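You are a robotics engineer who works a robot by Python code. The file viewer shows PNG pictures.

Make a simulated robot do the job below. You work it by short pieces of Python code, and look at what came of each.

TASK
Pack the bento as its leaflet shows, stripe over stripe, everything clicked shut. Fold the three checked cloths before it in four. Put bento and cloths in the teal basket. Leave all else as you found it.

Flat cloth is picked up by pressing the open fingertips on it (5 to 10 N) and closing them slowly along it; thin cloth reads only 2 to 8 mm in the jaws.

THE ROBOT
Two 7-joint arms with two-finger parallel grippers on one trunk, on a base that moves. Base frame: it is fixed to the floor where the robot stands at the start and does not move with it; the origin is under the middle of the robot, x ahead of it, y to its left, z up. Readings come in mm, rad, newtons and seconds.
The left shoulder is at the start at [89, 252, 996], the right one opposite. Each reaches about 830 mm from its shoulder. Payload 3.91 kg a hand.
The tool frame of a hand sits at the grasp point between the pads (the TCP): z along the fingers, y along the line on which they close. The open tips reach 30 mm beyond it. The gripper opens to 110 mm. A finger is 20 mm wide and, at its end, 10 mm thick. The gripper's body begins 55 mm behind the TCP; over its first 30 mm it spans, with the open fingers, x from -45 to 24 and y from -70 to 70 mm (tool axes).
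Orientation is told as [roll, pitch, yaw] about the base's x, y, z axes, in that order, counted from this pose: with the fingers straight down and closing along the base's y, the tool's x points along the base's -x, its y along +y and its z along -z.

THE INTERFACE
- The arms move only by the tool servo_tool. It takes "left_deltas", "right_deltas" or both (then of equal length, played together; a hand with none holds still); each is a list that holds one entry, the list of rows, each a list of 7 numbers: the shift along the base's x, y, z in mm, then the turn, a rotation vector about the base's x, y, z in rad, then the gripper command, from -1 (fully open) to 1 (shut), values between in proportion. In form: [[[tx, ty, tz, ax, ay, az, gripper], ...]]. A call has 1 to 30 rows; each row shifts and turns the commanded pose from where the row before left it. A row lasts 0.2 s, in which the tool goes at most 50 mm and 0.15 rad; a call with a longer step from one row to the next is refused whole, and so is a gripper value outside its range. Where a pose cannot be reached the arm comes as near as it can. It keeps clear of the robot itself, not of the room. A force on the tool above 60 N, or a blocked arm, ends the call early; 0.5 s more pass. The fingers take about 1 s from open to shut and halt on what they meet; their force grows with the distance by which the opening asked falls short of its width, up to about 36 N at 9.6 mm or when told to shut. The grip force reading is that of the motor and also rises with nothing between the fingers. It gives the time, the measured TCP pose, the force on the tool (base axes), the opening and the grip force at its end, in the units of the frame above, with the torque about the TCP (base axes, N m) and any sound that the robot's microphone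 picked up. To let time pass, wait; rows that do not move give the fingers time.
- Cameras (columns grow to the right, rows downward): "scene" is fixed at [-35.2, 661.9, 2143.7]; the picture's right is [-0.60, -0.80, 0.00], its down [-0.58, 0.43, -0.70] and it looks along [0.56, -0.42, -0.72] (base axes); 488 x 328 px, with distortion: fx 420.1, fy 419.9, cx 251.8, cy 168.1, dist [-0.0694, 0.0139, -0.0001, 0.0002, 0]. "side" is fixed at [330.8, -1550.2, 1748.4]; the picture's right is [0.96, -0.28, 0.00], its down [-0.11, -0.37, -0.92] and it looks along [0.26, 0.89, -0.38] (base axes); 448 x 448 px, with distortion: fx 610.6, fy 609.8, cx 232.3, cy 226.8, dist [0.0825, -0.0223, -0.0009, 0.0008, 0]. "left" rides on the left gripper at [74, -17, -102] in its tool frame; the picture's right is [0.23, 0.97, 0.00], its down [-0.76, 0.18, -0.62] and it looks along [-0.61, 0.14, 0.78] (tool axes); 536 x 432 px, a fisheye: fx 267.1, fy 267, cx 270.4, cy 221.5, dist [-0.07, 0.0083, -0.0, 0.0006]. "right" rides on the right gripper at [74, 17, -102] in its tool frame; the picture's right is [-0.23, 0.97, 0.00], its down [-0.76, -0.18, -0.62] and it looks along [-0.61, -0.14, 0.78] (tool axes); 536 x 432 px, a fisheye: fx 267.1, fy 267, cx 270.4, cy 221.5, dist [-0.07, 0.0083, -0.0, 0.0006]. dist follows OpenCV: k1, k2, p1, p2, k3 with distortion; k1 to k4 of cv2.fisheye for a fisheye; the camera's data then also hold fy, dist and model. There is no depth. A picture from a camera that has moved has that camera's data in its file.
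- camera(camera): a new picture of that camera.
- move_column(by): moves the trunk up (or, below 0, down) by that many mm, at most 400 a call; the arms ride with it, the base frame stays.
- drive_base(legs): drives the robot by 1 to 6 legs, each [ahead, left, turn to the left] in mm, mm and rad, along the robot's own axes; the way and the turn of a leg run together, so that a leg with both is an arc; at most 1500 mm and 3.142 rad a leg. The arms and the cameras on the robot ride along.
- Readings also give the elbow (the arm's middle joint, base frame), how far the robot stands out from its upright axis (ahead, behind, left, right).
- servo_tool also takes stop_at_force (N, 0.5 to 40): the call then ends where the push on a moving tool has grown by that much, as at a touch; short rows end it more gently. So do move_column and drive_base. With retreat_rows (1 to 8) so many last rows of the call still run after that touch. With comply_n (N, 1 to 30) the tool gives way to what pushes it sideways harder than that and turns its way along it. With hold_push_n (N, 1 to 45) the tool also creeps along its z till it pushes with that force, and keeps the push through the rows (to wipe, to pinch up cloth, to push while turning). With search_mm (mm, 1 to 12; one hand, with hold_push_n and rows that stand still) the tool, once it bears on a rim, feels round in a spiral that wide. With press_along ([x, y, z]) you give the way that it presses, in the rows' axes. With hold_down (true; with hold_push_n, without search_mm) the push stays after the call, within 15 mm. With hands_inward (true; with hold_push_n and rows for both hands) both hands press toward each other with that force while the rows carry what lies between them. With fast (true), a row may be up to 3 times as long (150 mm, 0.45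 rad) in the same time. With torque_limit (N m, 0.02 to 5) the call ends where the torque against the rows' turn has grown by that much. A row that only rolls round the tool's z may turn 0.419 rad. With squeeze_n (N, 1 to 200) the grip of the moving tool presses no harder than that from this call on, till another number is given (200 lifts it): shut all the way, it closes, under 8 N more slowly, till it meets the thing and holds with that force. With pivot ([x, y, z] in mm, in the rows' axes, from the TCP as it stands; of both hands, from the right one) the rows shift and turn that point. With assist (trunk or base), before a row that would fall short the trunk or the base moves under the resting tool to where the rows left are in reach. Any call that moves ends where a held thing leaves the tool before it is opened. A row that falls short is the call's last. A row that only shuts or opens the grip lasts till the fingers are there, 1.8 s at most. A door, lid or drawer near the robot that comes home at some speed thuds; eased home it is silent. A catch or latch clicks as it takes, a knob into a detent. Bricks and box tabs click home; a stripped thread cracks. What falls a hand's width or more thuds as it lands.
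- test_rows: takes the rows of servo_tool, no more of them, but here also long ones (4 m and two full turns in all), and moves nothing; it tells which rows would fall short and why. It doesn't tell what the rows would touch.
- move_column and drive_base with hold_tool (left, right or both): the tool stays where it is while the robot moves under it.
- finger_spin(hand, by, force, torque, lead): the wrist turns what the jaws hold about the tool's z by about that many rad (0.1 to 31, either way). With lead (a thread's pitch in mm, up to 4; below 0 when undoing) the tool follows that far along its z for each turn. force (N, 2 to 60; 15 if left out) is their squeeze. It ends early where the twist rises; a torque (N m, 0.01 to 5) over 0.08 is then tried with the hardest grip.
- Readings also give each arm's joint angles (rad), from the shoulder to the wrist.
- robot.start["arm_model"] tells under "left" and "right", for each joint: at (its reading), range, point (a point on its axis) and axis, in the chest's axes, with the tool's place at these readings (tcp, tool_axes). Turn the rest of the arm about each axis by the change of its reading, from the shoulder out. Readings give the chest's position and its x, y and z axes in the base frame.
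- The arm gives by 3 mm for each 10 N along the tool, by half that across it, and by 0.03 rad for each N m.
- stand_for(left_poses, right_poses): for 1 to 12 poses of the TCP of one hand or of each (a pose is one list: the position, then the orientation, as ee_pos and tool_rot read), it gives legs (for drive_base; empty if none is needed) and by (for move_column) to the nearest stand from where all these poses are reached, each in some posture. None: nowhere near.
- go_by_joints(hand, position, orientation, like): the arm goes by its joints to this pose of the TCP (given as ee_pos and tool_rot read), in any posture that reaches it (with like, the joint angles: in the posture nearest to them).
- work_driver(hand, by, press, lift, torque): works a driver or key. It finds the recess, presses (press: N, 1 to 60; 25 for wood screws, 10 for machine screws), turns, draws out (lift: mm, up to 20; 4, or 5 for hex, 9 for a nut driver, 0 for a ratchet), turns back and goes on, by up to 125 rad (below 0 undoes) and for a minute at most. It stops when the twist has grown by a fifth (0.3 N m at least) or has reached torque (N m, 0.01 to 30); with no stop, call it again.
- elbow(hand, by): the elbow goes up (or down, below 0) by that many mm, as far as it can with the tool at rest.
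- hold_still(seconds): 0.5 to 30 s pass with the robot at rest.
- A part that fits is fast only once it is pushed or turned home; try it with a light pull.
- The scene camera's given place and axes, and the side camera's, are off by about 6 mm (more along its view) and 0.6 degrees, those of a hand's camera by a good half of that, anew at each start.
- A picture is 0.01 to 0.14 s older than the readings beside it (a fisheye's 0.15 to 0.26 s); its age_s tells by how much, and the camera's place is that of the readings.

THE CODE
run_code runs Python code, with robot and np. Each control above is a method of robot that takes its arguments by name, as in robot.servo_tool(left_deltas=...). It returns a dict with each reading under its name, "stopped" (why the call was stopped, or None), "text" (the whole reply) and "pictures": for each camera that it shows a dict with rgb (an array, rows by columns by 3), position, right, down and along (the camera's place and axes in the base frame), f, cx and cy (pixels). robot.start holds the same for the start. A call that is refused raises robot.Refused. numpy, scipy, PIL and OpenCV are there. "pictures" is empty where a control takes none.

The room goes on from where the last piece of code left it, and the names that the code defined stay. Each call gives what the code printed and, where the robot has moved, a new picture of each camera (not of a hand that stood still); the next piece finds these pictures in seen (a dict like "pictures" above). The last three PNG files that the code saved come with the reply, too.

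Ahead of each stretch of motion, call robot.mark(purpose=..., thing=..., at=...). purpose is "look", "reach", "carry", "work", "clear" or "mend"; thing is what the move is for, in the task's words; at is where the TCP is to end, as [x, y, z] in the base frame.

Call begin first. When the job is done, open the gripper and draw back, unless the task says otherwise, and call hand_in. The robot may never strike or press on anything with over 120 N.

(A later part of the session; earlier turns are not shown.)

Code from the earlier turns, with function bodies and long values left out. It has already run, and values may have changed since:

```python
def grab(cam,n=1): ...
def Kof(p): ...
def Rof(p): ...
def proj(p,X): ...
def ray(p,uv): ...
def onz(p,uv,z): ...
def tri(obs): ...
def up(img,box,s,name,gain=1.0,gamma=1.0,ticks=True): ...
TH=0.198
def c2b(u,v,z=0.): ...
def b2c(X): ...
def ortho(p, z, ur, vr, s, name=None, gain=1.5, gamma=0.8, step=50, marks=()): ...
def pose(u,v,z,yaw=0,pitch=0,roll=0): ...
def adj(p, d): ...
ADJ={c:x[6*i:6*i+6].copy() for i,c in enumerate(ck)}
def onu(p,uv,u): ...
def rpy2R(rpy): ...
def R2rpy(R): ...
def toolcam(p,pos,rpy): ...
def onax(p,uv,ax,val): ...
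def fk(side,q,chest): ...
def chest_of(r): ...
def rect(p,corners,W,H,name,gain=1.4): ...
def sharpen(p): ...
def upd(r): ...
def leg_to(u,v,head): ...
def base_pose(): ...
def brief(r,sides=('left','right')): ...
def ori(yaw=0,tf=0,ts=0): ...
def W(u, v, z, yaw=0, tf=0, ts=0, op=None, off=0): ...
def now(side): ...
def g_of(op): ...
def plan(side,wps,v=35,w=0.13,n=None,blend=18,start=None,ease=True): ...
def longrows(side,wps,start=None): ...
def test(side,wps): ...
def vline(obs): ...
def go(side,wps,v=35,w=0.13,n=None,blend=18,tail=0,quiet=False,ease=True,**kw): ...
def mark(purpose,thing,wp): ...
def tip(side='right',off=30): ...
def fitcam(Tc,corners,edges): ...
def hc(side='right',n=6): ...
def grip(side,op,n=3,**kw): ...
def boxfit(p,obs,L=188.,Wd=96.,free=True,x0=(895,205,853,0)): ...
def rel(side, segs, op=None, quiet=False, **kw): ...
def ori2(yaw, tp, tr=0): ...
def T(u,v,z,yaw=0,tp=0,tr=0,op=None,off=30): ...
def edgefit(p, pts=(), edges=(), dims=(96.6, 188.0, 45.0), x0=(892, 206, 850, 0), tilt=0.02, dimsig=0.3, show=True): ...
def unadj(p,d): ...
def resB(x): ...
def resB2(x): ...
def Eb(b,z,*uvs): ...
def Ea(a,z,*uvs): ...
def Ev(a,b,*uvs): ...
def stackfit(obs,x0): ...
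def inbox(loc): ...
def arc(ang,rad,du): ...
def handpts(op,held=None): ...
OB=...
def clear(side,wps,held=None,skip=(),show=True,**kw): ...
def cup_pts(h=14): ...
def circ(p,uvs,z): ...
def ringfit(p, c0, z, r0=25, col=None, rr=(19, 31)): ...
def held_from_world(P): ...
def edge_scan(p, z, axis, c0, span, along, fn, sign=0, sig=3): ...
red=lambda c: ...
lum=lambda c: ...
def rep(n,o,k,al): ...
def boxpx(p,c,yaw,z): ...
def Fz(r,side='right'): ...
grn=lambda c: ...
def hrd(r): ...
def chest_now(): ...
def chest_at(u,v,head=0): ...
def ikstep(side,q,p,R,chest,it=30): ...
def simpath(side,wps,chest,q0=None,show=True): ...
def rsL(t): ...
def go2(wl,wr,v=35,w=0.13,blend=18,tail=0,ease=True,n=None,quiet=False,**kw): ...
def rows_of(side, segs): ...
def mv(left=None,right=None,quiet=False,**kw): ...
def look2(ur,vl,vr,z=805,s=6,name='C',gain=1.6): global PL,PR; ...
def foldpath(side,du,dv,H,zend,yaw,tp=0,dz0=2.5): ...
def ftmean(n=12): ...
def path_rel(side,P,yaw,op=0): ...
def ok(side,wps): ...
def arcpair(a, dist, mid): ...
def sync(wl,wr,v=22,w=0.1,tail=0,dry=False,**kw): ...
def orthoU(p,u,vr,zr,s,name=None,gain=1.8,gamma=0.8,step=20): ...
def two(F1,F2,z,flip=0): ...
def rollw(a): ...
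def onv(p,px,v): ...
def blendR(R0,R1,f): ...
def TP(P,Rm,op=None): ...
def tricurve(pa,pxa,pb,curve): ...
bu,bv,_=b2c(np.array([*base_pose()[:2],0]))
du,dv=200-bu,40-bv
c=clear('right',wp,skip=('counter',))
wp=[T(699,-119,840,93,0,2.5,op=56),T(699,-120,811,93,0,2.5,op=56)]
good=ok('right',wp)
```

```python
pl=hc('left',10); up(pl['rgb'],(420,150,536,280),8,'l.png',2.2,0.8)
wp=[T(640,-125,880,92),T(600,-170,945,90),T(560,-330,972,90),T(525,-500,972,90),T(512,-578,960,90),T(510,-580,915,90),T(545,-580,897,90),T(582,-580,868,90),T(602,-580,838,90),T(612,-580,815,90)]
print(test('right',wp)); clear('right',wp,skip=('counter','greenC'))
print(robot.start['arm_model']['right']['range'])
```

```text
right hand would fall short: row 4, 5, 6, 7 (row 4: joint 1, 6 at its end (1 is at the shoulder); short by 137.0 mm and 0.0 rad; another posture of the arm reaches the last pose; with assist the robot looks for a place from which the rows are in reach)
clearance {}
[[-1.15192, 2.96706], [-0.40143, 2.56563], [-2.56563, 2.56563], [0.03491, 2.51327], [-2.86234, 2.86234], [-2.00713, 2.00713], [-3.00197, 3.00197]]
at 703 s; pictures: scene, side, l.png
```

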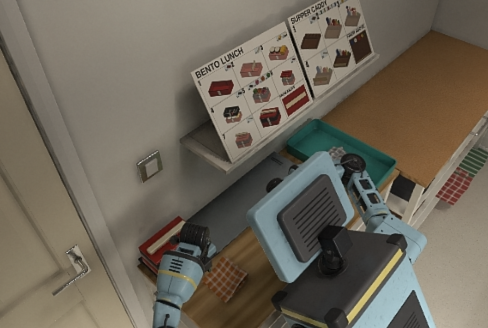

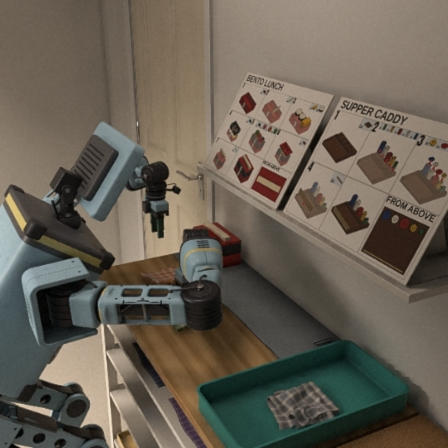

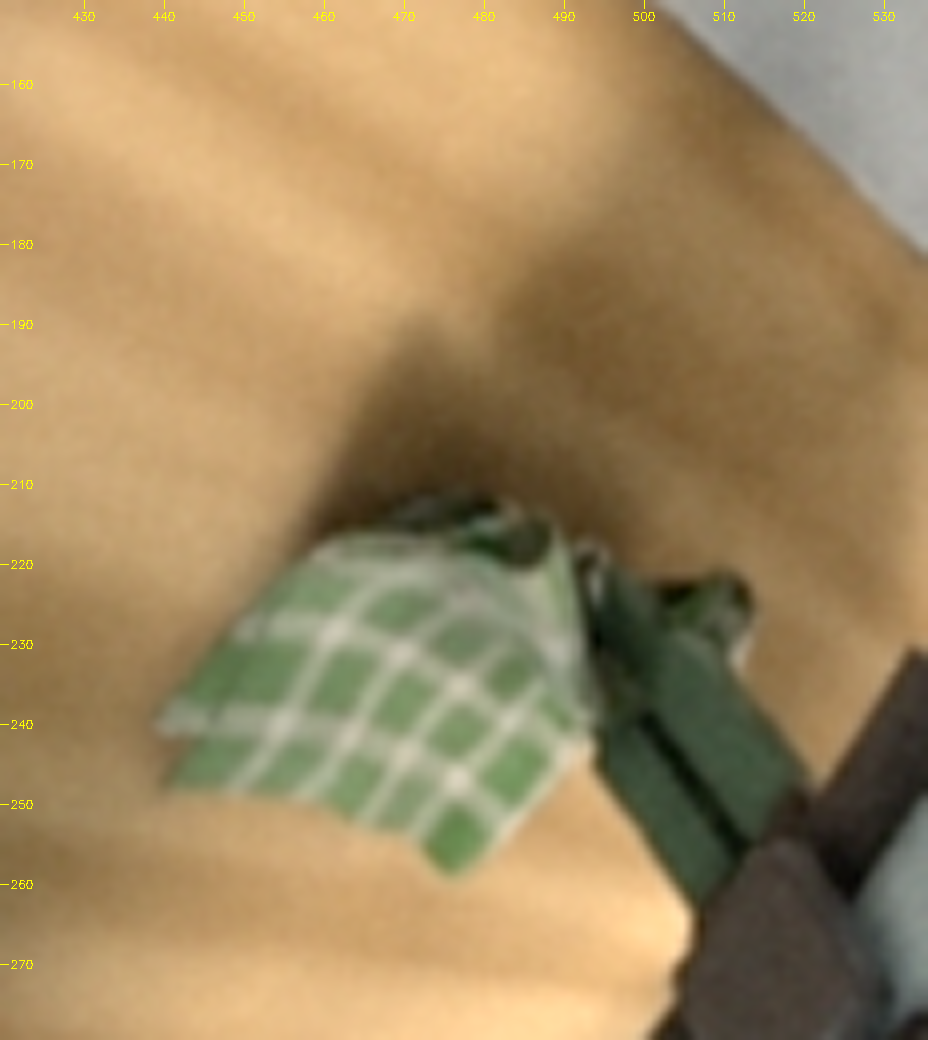

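```python
def gpath(tp,tr,vv=-582):
    return [T(640,-125,875,92),T(605,-170,930,90,tp/3,tr/3),T(570,-330,955,90,tp*.8,tr*.8),T(535,-490,958,90,tp,tr),T(520,vv,950,90,tp,tr),T(516,vv,900,90,tp*.4,tr*.5),T(548,vv,880,90,tp*.2,tr*.3),T(580,vv,855,90),T(596,vv,832,90),T(604,vv,814,90)]
for tp,tr in [(0,0),(-6,-4),(-10,-6),(-14,-10)]:
    print(tp,tr,test('right',gpath(tp,tr))[:170])
q=simpath('right',gpath(-10,-6),chest_now())
```

```text
0 0 right hand would fall short: row 4, 5, 6, 7 (row 4: joint 1, 6 at its end (1 is at the shoulder); short by 102.0 mm and 0.0 rad; another posture of the arm reaches the la
-6 -4 right hand would fall short: row 4, 5, 6, 7 (row 4: joint 1, 6 at its end (1 is at the shoulder); short by 103.0 mm and 0.017 rad; another posture of the arm reaches the 
-10 -6 right hand would fall short: row 4, 5, 6, 7 (row 4: joint 1, 6 at its end (1 is at the shoulder); short by 110.0 mm and 0.017 rad; another posture of the arm reaches the 
-14 -10 right hand would fall short: row 4, 5, 6 (row 4: joint 1, 6 at its end (1 is at the shoulder); short by 110.0 mm and 0.052 rad; another posture of the arm reaches the las
r [ 640. -125.  875.] [ 2.3  0.7 -1.4  2.1  1.8 -1.7 -0.2] err 0.0 elb [ 552. -415. 1039.]
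r [ 605. -170.  930.] [ 2.5  0.8 -1.4  2.2  1.9 -1.8 -0.2] err 0.0 elb [ 519. -445. 1070.]
r [ 570. -330.  955.] [ 2.6  1.3 -1.3  2.3  1.9 -2.  -0.6] err 2.8 elb [ 390. -530. 1046.]
r [ 535. -490.  958.] [ 2.4  1.7 -1.2  2.1  1.7 -2.  -1.2] err 18.0 elb [ 272. -550. 1007.]
r [ 520. -582.  950.] [ 2.2  1.8 -1.1  1.9  1.6 -2.  -1.6] err 10.5 elb [ 229. -545. 1012.]
r [ 516. -582.  900.] [ 2.1  1.9 -1.2  1.9  1.6 -1.9 -1.6] err 0.0 elb [ 216. -542. 1013.]
r [ 548. -582.  880.] [ 2.1  1.8 -1.2  1.8  1.6 -1.8 -1.6] err 0.0 elb [ 246. -548. 1012.]
r [ 580. -582.  855.] [ 2.1  1.7 -1.2  1.7  1.6 -1.8 -1.6] err 0.0 elb [ 280. -550. 1009.]
r [ 596. -582.  832.] [ 2.   1.6 -1.3  1.6  1.6 -1.7 -1.6] err 0.0 elb [ 292. -550. 1006.]
r [ 604. -582.  814.] [ 2.   1.6 -1.3  1.6  1.6 -1.7 -1.6] err 0.0 elb [ 299. -550. 1004.]
at 703 s; pictures: scene, side
```

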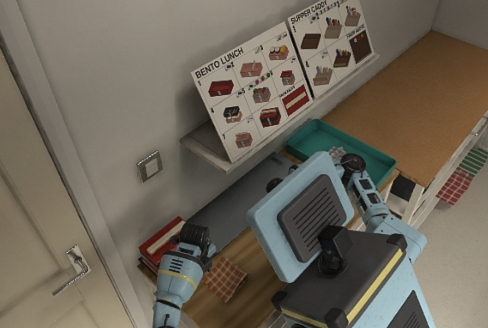

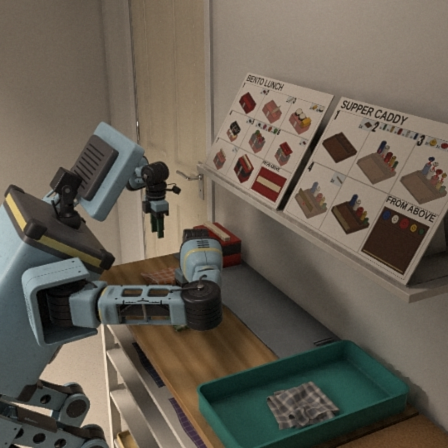

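```python
def gpath2(z=935,uu=572,tr=0):
    return [T(640,-125,875,88),T(610,-190,915,65),T(uu+10,-330,z,20,0,tr/2),T(uu,-470,z,0,0,tr),T(uu,-535,z-10,0,0,tr),T(uu,-578,885,0,0,tr*.6),T(uu,-600,848,0,0,tr*.3),T(uu,-612,814,0)]
for z,uu,tr in [(935,572,0),(925,572,0),(925,572,-10),(915,572,0),(915,572,-12),(915,572,12)]:
    print(z,uu,tr,test('right',gpath2(z,uu,tr))[:170])
q=simpath('right',gpath2(925),chest_now())
print(b2c(-T(0,0,0,0,0,-10)[1][:,2]*100))
```

```text
935 572 0 right hand would fall short: row 4, 5 (row 4: joint 1, 6 at its end (1 is at the shoulder); short by 18.0 mm and 0.052 rad; another posture of the arm reaches the last po
925 572 0 every row is in reach
925 572 -10 right hand would fall short: row 4, 5 (row 4: joint 1, 6 at its end (1 is at the shoulder); short by 32.0 mm and 0.087 rad; another posture of the arm reaches the last po
915 572 0 every row is in reach
915 572 -12 right hand would fall short: row 4, 5 (row 4: joint 1, 6 at its end (1 is at the shoulder); short by 20.0 mm and 0.052 rad; another posture of the arm reaches the last po
915 572 12 every row is in reach
r [ 640. -125.  875.] [ 2.3  0.7 -1.4  2.1  1.8 -1.7 -0.2] err 0.0 elb [ 552. -415. 1040.]
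r [ 610. -190.  915.] [ 2.4  0.9 -1.4  2.2  1.9 -1.8  0.1] err 0.0 elb [ 499. -467. 1057.]
r [ 582. -330.  925.] [ 2.5  1.4 -1.4  2.2  1.9 -1.9  0.5] err 0.0 elb [ 380. -535. 1034.]
r [ 572. -470.  925.] [ 2.5  1.6 -1.4  1.9  1.8 -2.   0.4] err 0.2 elb [ 306. -550. 1010.]
r [ 572. -535.  915.] [ 2.4  1.6 -1.4  1.8  1.6 -2.   0.2] err 0.0 elb [ 292. -550. 1006.]
r [ 572. -578.  885.] [ 2.4  1.7 -1.4  1.7  1.6 -1.9  0. ] err 0.0 elb [ 282. -550. 1002.]
r [ 572. -600.  848.] [ 2.3  1.7 -1.5  1.6  1.6 -1.8 -0.1] err 0.0 elb [ 275. -550. 1000.]
r [ 572. -612.  814.] [ 2.3  1.7 -1.5  1.6  1.6 -1.7 -0.1] err 0.0 elb [ 272. -550.  998.]
[-0.  17.4 98.5]
at 703 s; pictures: scene, side
```

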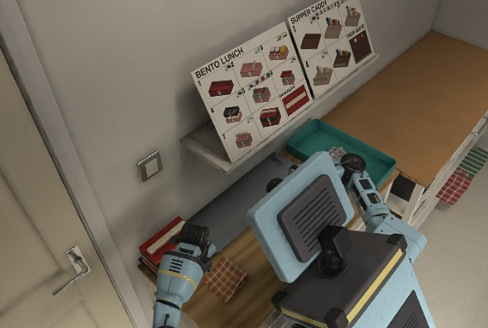

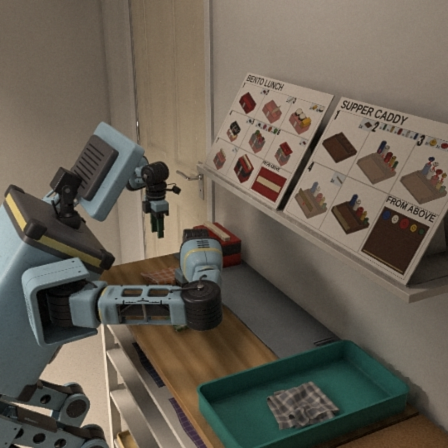

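```python
uu=578
wp=[T(640,-125,875,88),T(612,-190,915,62),T(uu+10,-330,924,18),T(uu,-470,924,-3),T(uu,-535,912,-3),T(uu,-598,882,-3),T(uu,-645,846,-3),T(uu,-666,824,-3),T(uu,-673,813,-3)]
good=ok('right',wp); c=clear('right',wp,skip=('counter','greenC'))
if good and c>10:
    mark('carry','green cloth',wp[-1])
    r=go('right',wp,v=22,w=0.11,blend=20,tail=3)
    print(tip('right'))
    pr=hc('right',6); ps=adj(grab('side',6),ADJ['D'])
    up(pr['rgb'],(100,20,500,290),2.6,'r.png',2.2,0.8)
    up(ps['rgb'],(190,350,350,448),6,'s.png',1.5,0.8)
```

```text
clearance {}
t 711.1 stopped: None
  right uvz [ 577.6 -672.7  842.4] rpy_c [ 0.1 -0.3 -3.3] F_uvz [-2.2 -0.7  4.8] T [0.09, -0.31, 0.06] open 3.6 gf 35.9 q [2.27, 1.63, -1.53, 1.32, 1.54, -1.68, -0.26] elb [ 295.4 -550.8  999. ]
  | right joints allow a turn about the tool's z of: [3.142, -2.618] | stops so far: 1
[ 577.7 -672.6  812.4]
at 711 s; pictures: scene, right, side, r.png, s.png
```

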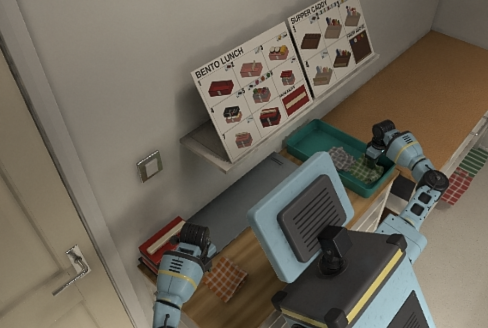

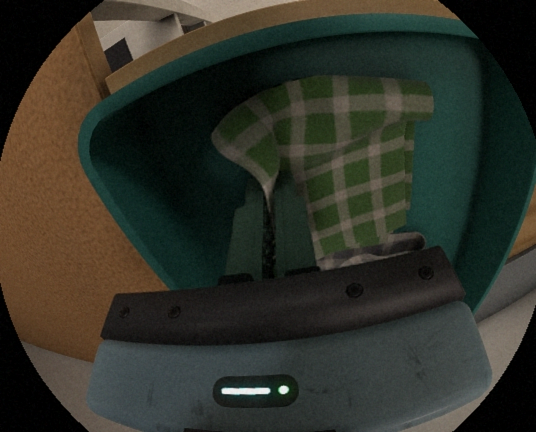

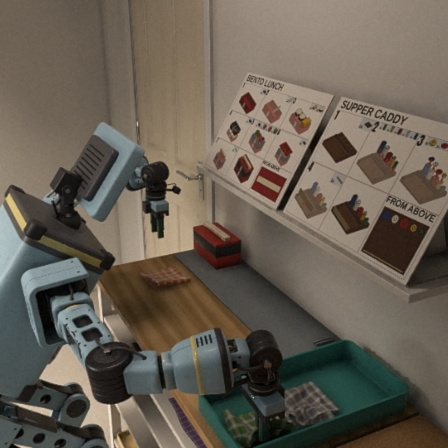

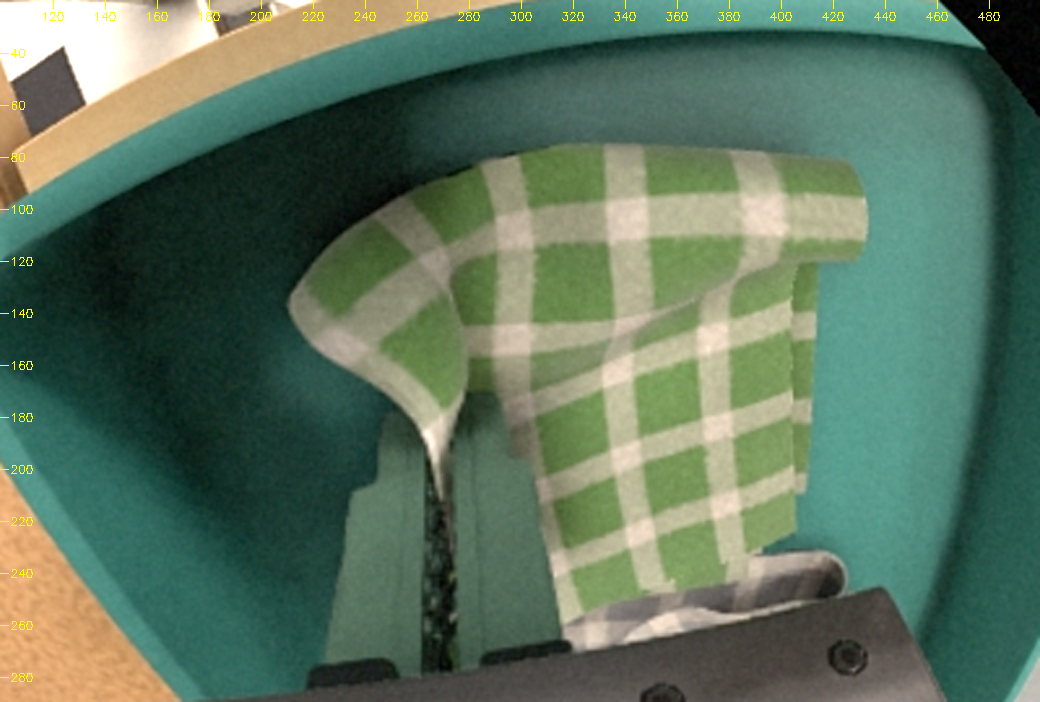

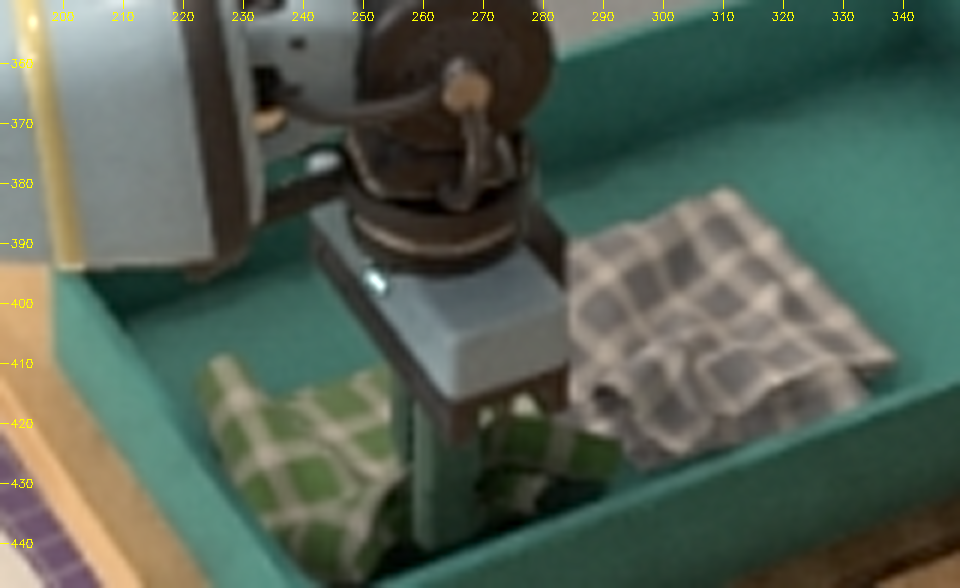

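```python
mark('clear','green cloth',T(600,-610,905,0))
r=mv(right=[(-1,-17,0,4,35),(0,0,0,1,None)])
wp=[T(577,-692,840,-3,op=35),T(585,-675,880,-3,op=40),T(625,-610,900,-3,op=56)]
good=ok('right',wp); c=clear('right',wp,skip=('counter','greenC'))
if good:
    r=go('right',wp,v=16,blend=10,tail=3)
    pr=hc('right',8); ps=adj(grab('side',6),ADJ['D'])
    ortho(pr,808,(480,740),(-750,-490),3.5,'r.png',2.0,0.8,step=20)
    up(ps['rgb'],(190,350,350,448),6,'s.png',1.5,0.8)
```

```text
t 712.7 None []
   right tip [ 576.5 -689.7  812. ] F [-2.  -0.6  4.7] T [0.06, -0.33, -0.01] open 34.6 gf 0.0
clearance {'bkR': 9.1}
t 715.6 stopped: None
  right uvz [ 625.1 -609.5  930.3] rpy_c [-0.3  0.1 -3. ] F_uvz [-2.2 -0.9  4.9] T [0.08, -0.35, -0.01] open 55.6 gf 0.1 q [2.33, 1.48, -1.33, 1.38, 1.5, -1.94, -0.07] elb [ 343.6 -545.2 1012. ]
  | right joints allow a turn about the tool's z of: [2.967, -2.793] | stops so far: 1
at 716 s; pictures: scene, right, side, r.png, s.png
```

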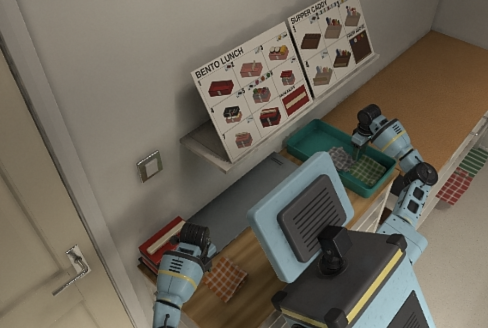

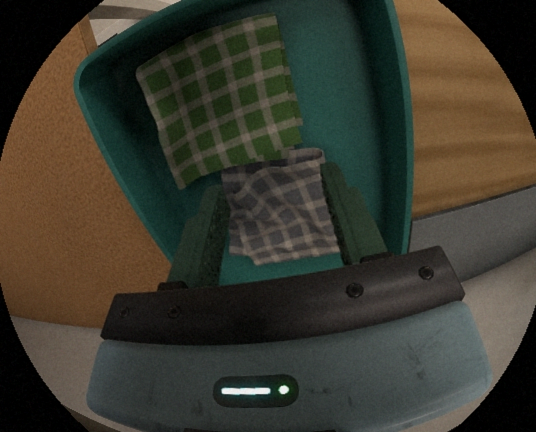

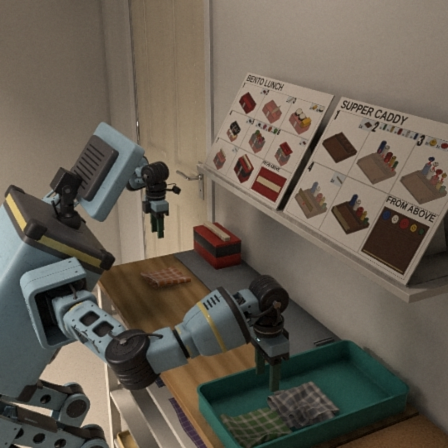

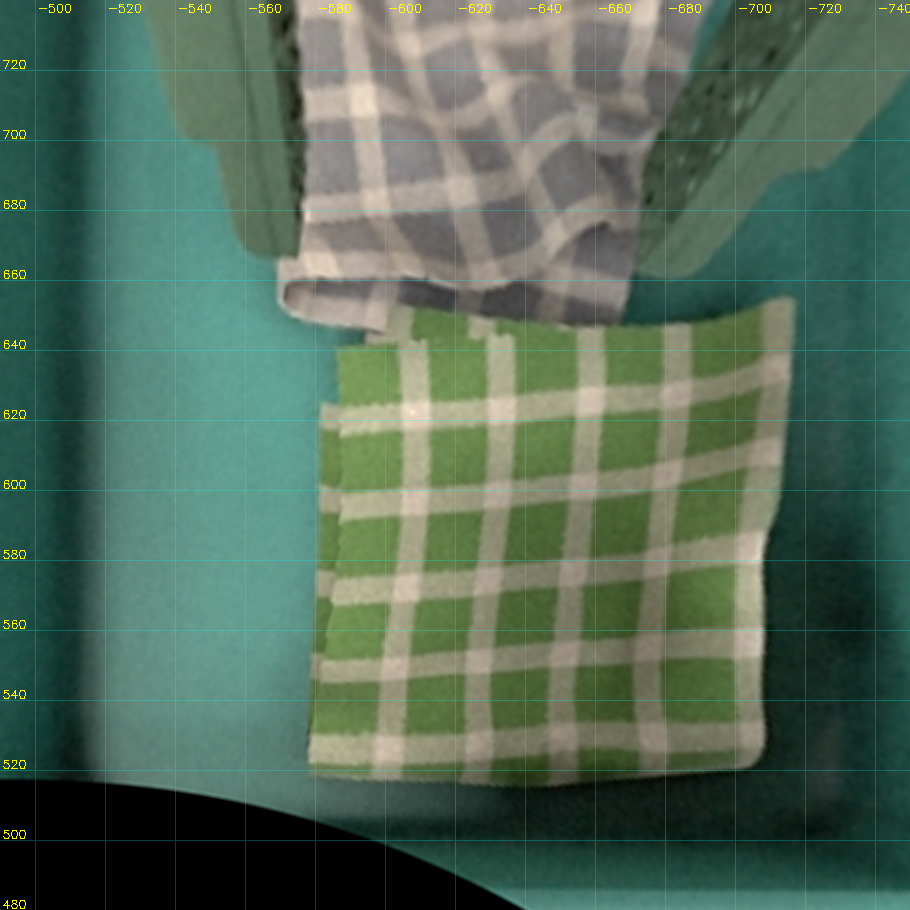

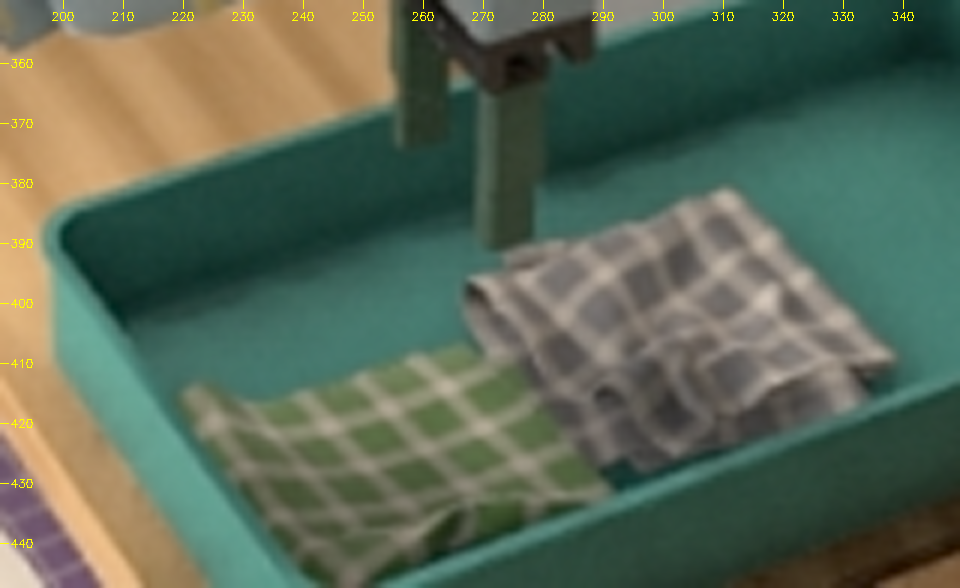

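```python
OB.pop('greenC',None)
wr=[T(680,-440,905,-10,op=20),T(780,-280,870,-20,op=0),T(792,-250,821,-25,op=0)]
wl=[T(730,245,915,215,op=20),T(785,250,870,262,op=0),T(790,250,825,270,op=0)]
t=robot.test_rows(left_deltas=[longrows('left',wl)],right_deltas=[longrows('right',wr)])['text']; print(t)
c1=clear('left',wl,skip=('counter','mat')); c2=clear('right',wr,skip=('counter','mat'))
if 'every row' in t and min(c1,c2)>7:
    mark('mend','grey board',wr[-1])
    r=sync(wl,wr,v=30,w=0.12,tail=2)
    pr=hc('right',6); pl=hc('left',6)
    ortho(pr,808.5,(700,830),(-400,-130),3.5,'r.png',1.6,0.8,step=10)
    ortho(pl,813,(700,990),(150,360),3.5,'l.png',1.6,0.8,step=20)
```

```text
every row is in reach
clearance {'bento': 12.0}
clearance {}
rows 16 tip distance 500.0 852.0
t 719.5 stopped: None
  left uvz [789.8 249.5 854.9] rpy_c [ -0.1  -0.1 -90. ] F_uvz [ 0.3 -0.9 -1.1] T [0.13, 0.05, 0.02] open 0.0 gf 28.2 q [2.41, 0.65, -1.76, 1.52, -1.4, 1.52, 2.43] elb [ 567.3  463.6 1053.1]
  right uvz [ 792.  -250.2  850.7] rpy_c [  0.3   0.1 -24.8] F_uvz [-2.2 -1.2  6. ] T [0.11, -0.37, 0.0] open 0.0 gf 24.9 q [2.16, 0.77, -1.39, 1.5, 1.54, -1.72, 1.15] elb [ 544.  -429.6  994. ]
  | left joints allow a turn about the tool's z of: [5.411, -0.524] | right joints allow a turn about the tool's z of: [1.745, -4.014] | stops so far: 1
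  tips [789.8 249.5 824.9] [ 792.  -250.   820.7]
at 720 s; pictures: scene, right, left, side, r.png, l.png
```

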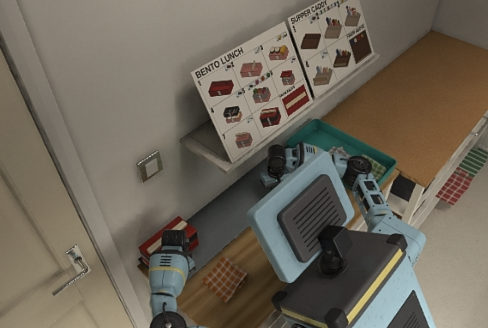

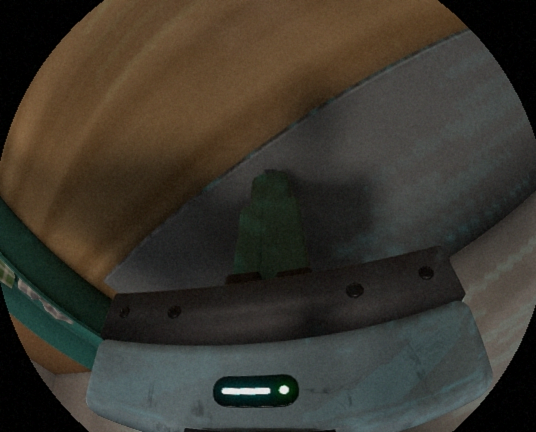

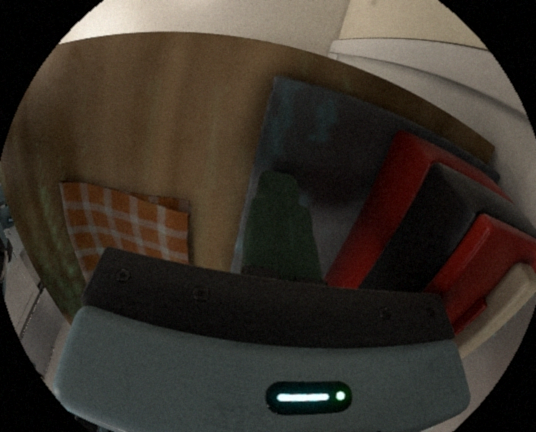

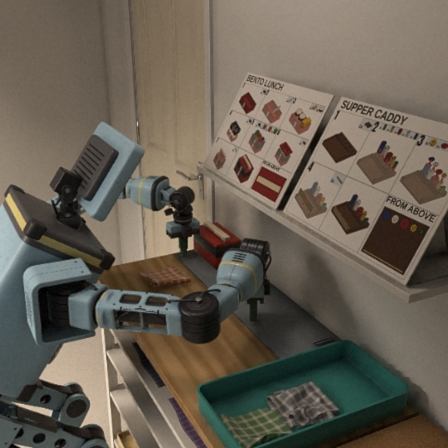

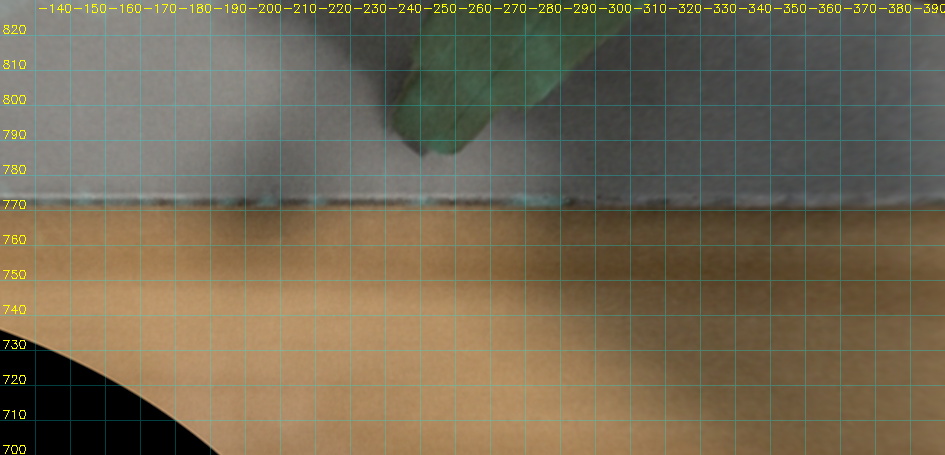

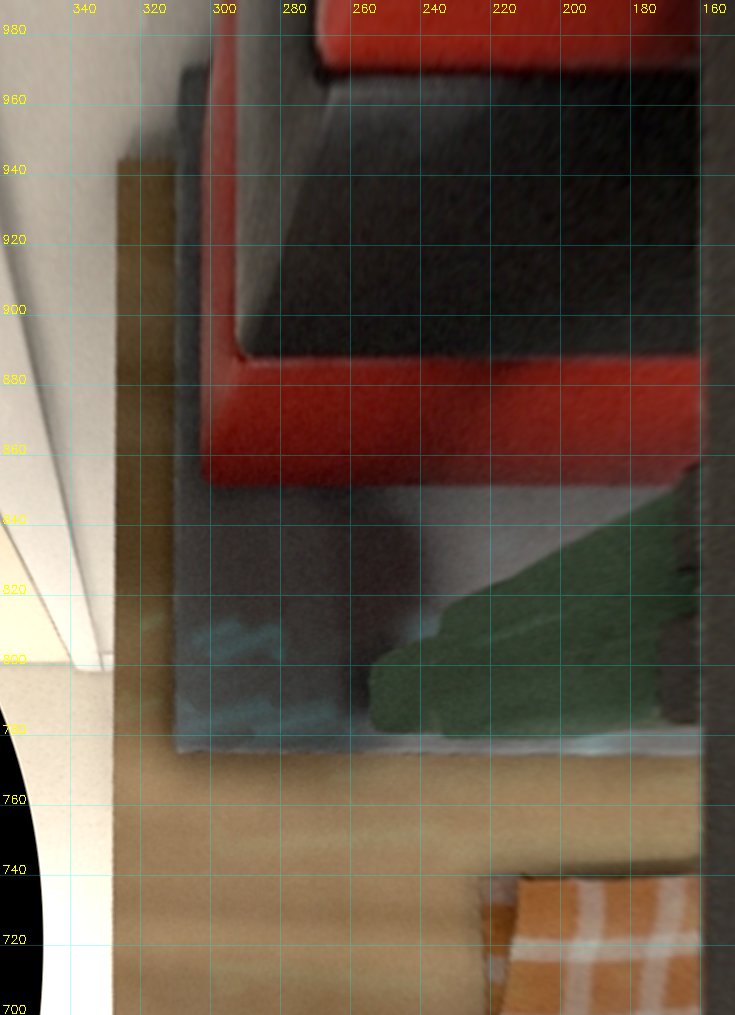

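```python
r=mv(left=[(0,0,-13,4,None)],right=[(0,0,-13,4,None)],stop_at_force=4)
r=mv(left=[(0,0,0,4,None),(-23,0,0,8,None),(0,0,0,1,None)],right=[(0,0,0,4,None),(-23,0,0,8,None),(0,0,0,1,None)],hold_push_n=14)
pr=hc('right',6); pl=hc('left',6)
ortho(pr,808.5,(700,830),(-400,-130),3.5,'r.png',1.6,0.8,step=10)
ortho(pl,813,(700,990),(150,360),3.5,'l.png',1.6,0.8,step=20)
```

```text
t 720.6 None []
   left tip [790.  249.1 813.4] F [-0.4  0.6  2.6] T [-0.02, -0.06, -0.01] open 0.0 gf 28.0
   right tip [ 791.7 -250.2  807.7] F [-0.1 -0.1  0. ] T [0.01, -0.01, -0.01] open 0.0 gf 24.7
t 723.5 None []
   left tip [770.2 249.6 813.1] F [ 6.1  1.4 14.4] T [-0.04, -0.15, 0.01] open 0.0 gf 27.4
   right tip [ 772.1 -250.1  807. ] F [ 7.9 -1.5 15.1] T [-0.08, -0.09, -0.01] open 0.0 gf 24.3
at 724 s; pictures: scene, right, left, side, r.png, l.png
```

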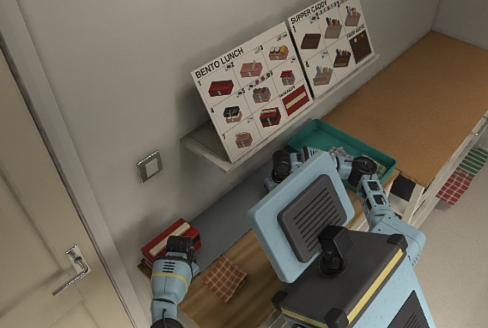

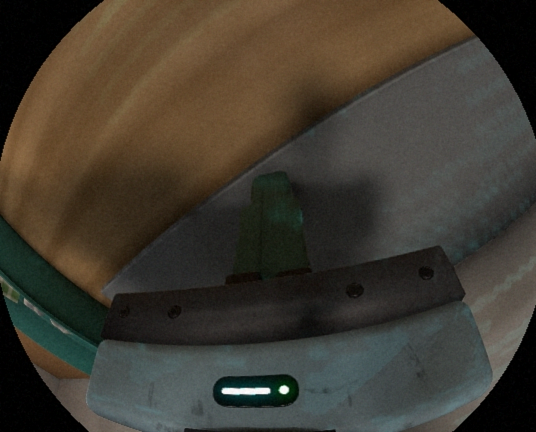

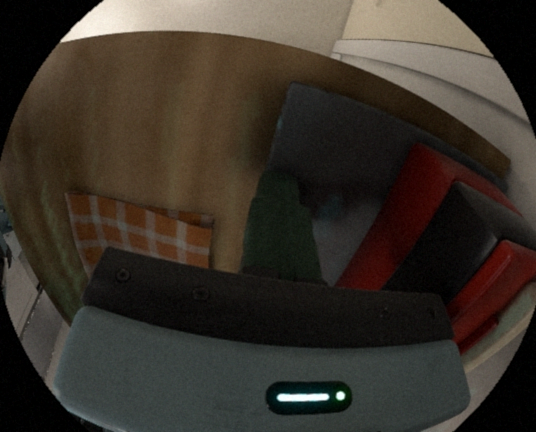

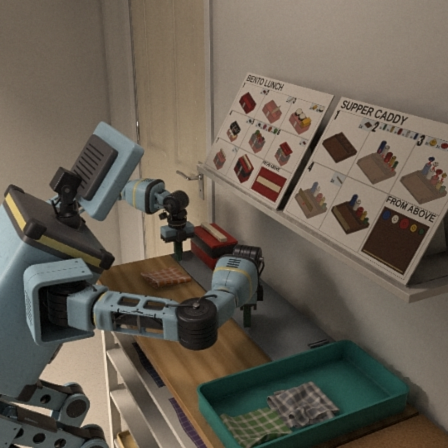

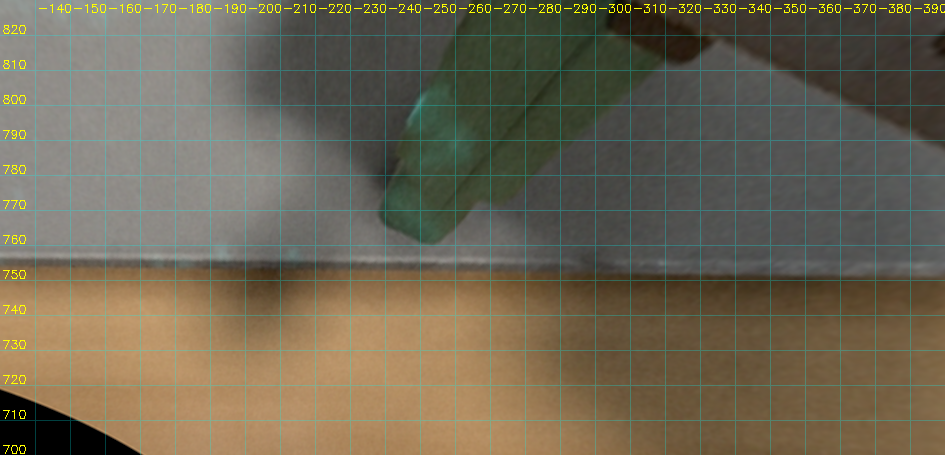

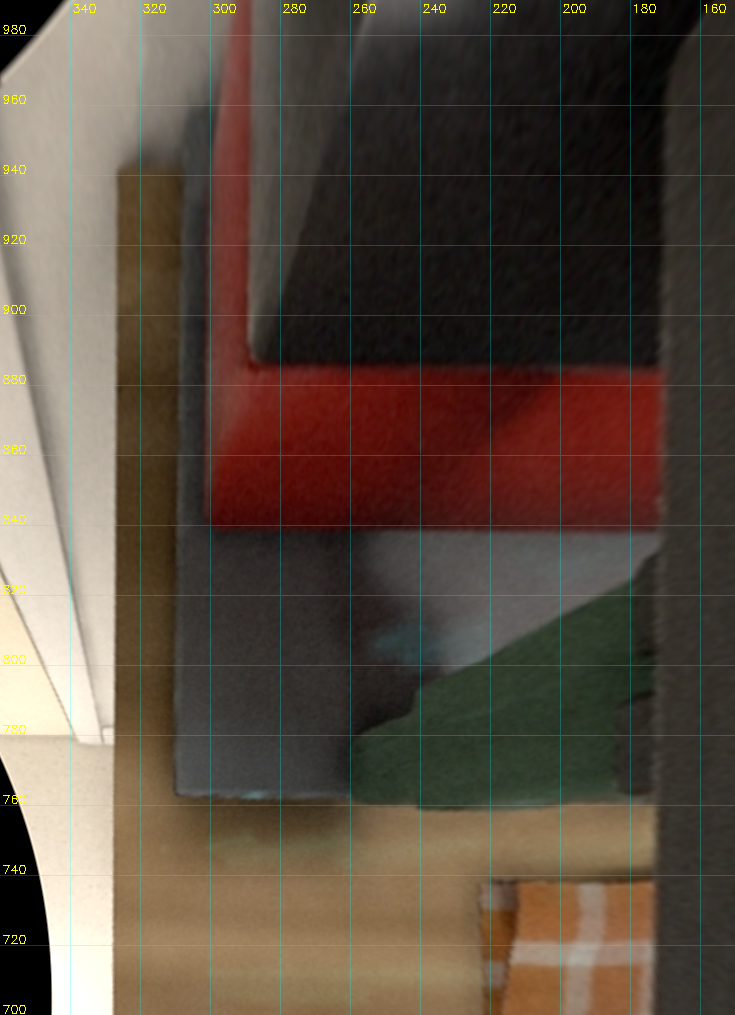

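```python
OB['bento']=(838,937,116,306,800,902); OB['ribs']=(869,906,125,298,900,917); OB['mat']=(754,962,-470,313,700,812); OB['switch']=(958,975,130,220,1155,1250)
wl=[T(768,250,850,270,op=10),T(770,245,915,270,op=50),T(820,225,938,270,op=100),T(886,211,934,270,op=110)]
wr=[T(765,-240,845,-27,op=10),T(700,-110,890,-50,op=30),T(650,40,900,-75,0,1.5,op=50),T(636,135,880,-86,0,2.5,op=56)]
t=robot.test_rows(left_deltas=[longrows('left',wl)],right_deltas=[longrows('right',wr)])['text']; print(t)
c1=clear('left',wl,skip=('counter','mat')); c2=clear('right',wr,skip=('counter','mat'))
```

```text
every row is in reach
clearance {'wall': 12.0, 'bento': 17.0, 'ribs': 15.6, 'orangeC': 21.8, 'switch': 19.7}
clearance {}
at 724 s; pictures: scene, side
```

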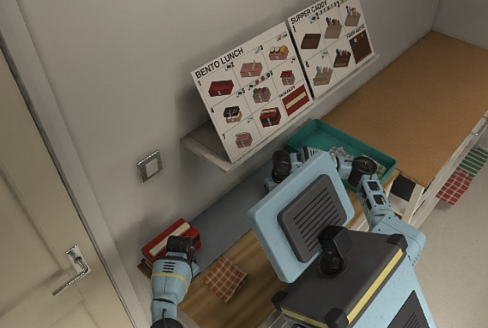

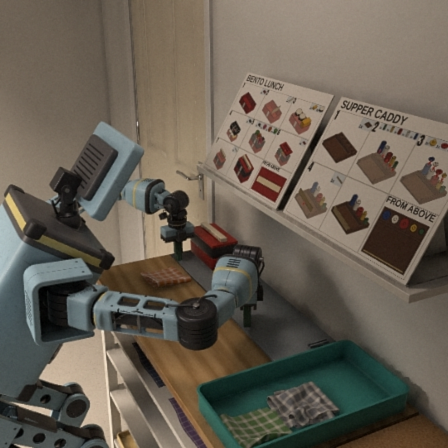

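```python
wl[-1]=T(884,211,934,270,op=110)
mark('reach','orange cloth',T(634,150,801,-86))
r=sync(wl,wr,v=26,w=0.12,tail=3)
pr=hc('right',8); pl=hc('left',8)
ortho(pr,803,(570,780),(50,260),4,'r.png',1.6,0.8,step=20)
ortho(pl,901,(810,970),(90,340),4,'l.png',1.8,0.8,step=20)
```

```text
rows 19 tip distance 248.0 500.0
t 728.0 stopped: None
  left uvz [880.9 210.9 955.8] rpy_c [ -0.8   0.3 -90.2] F_uvz [-0.1  0.2  0.2] T [-0.03, -0.03, 0.0] open 110.0 gf 0.1 q [2.48, 0.23, -1.68, 0.75, -1.35, 1.76, 2.09] elb [ 607.8  334.  1087.1]
  right uvz [632.6 134.9 901.5] rpy_c [  2.1   0.8 -85.7] F_uvz [-1.  -0.6  3.2] T [0.05, -0.16, -0.02] open 56.7 gf 0.1 q [2.7, -0.06, -1.81, 1.57, 2.05, -1.31, 3.01] elb [ 580.1 -168.5 1149.1]
  | left joints allow a turn about the tool's z of: [5.061, -0.873] | right joints allow a turn about the tool's z of: [0.175, -6.109] | stops so far: 1
  tips [880.5 211.1 925.8] [633.7 135.4 871.5]
at 728 s; pictures: scene, right, left, side, r.png, l.png
```

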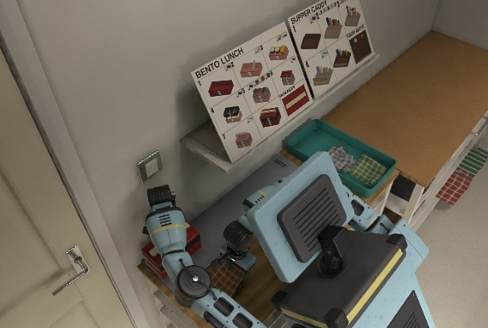

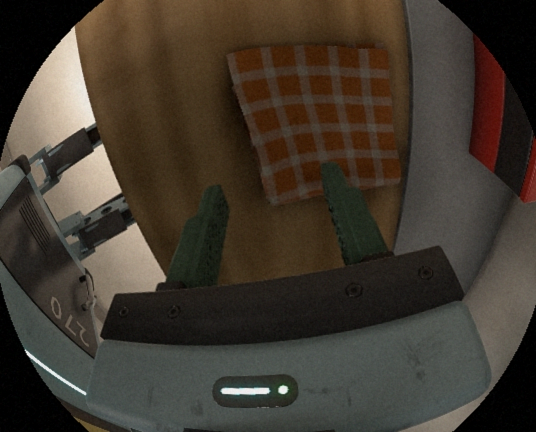

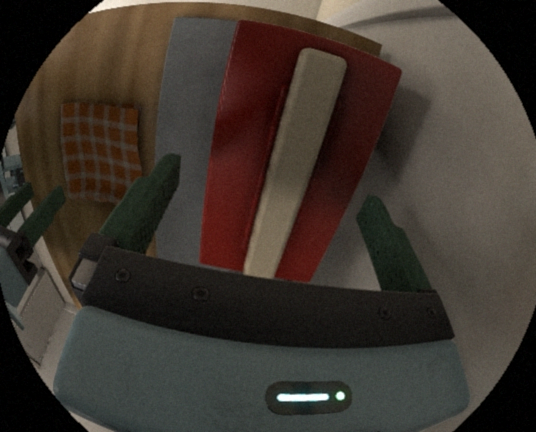

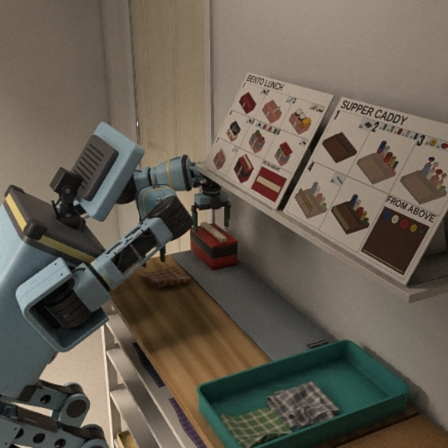

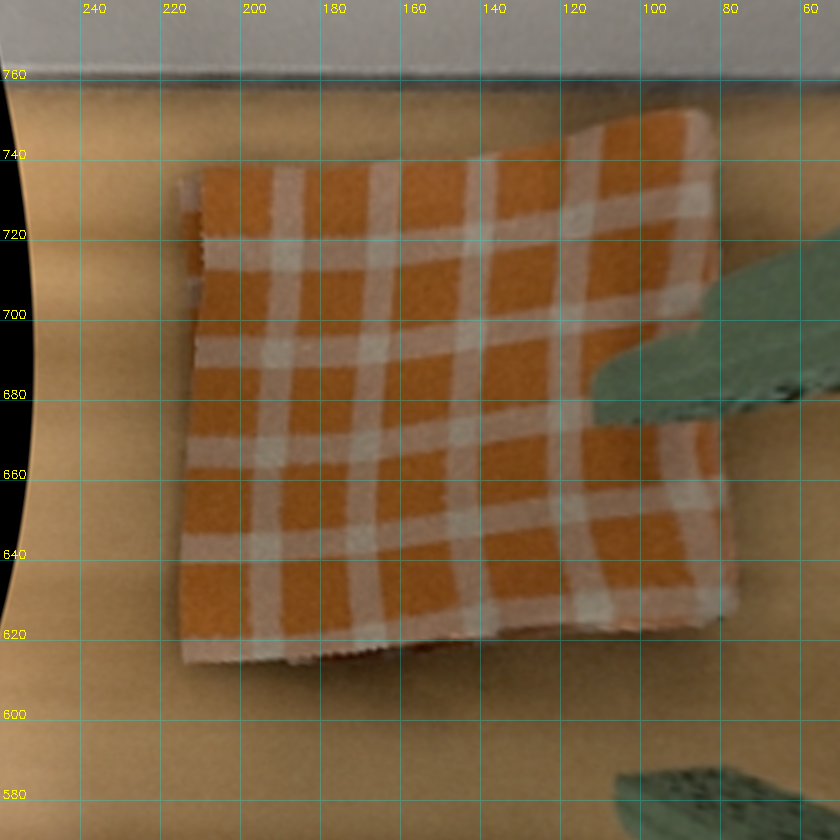

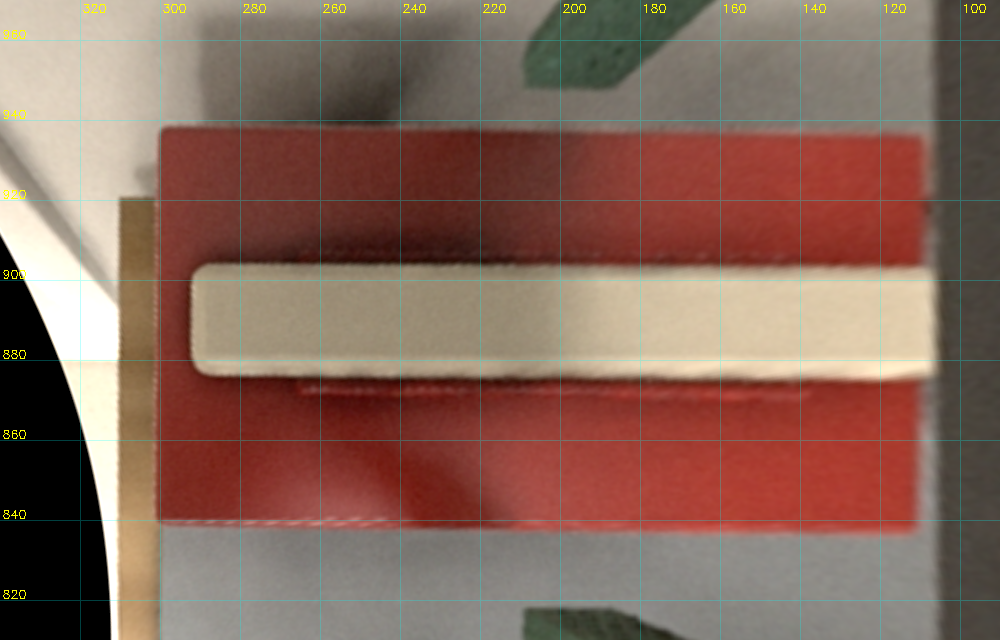

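```python
wp=[T(638,149,840,-85,0,2.5,op=56),T(638,150,811,-85,0,2.5,op=56)]
good=ok('right',wp)
if good:
    r=go('right',wp,v=16,blend=8,tail=1)
    r=mv(right=[(0,0,-14,4,None)],stop_at_force=4)
    pr=hc('right',4); up(pr['rgb'],(140,60,440,290),3.4,'s.png',2.0,0.8)
    r=mv(right=[(0,0,0,2,None),(27,2.3,0,10,0),(0,0,0,3,None)],hold_push_n=7)
    mark('carry','orange cloth',T(578,-590,816,0))
    r=mv(right=[(3,0,10,2,None),(6,0,20,2,None),(0,0,0,2,None)])
    pr=hc('right',6); up(pr['rgb'],(140,40,440,290),3.4,'r.png',2.0,0.8)
    ps=adj(grab('side',6),ADJ['D']); up(ps['rgb'],(125,240,215,305),10,'l.png',1.5,0.8)
```

```text
t 729.6 stopped: None
  right uvz [636.1 149.6 840.4] rpy_c [  2.6   0.  -84.9] F_uvz [-1.2 -0.7  3.4] T [0.06, -0.16, -0.02] open 56.7 gf 0.1 q [2.65, -0.15, -1.93, 1.54, 2.02, -1.19, 3.01] elb [ 582.9 -139.6 1129.9]
  | right joints allow a turn about the tool's z of: [0.0, -6.109] | stops so far: 1
t 731.2 stopped in row 4 (right hand): the force on the tool changed by as much as was asked; the commanded pose now lies on the row's line, as far along as the tool got []
   right tip [637.5 149.6 800.3] F [-0.2 -0.3  1.1] T [-0.01, -0.08, -0.01] open 56.7 gf 0.1
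t 734.3 None []
   right tip [664.  152.9 801. ] F [-2.5 -0.   8.8] T [0.08, -0.04, 0.01] open 4.4 gf 23.1
t 735.6 None []
   right tip [672.7 153.1 827.4] F [ 0.   0.1 -0.3] T [-0.0, -0.01, 0.0] open 4.2 gf 22.7
at 736 s; pictures: scene, right, side, s.png, r.png, l.png
```

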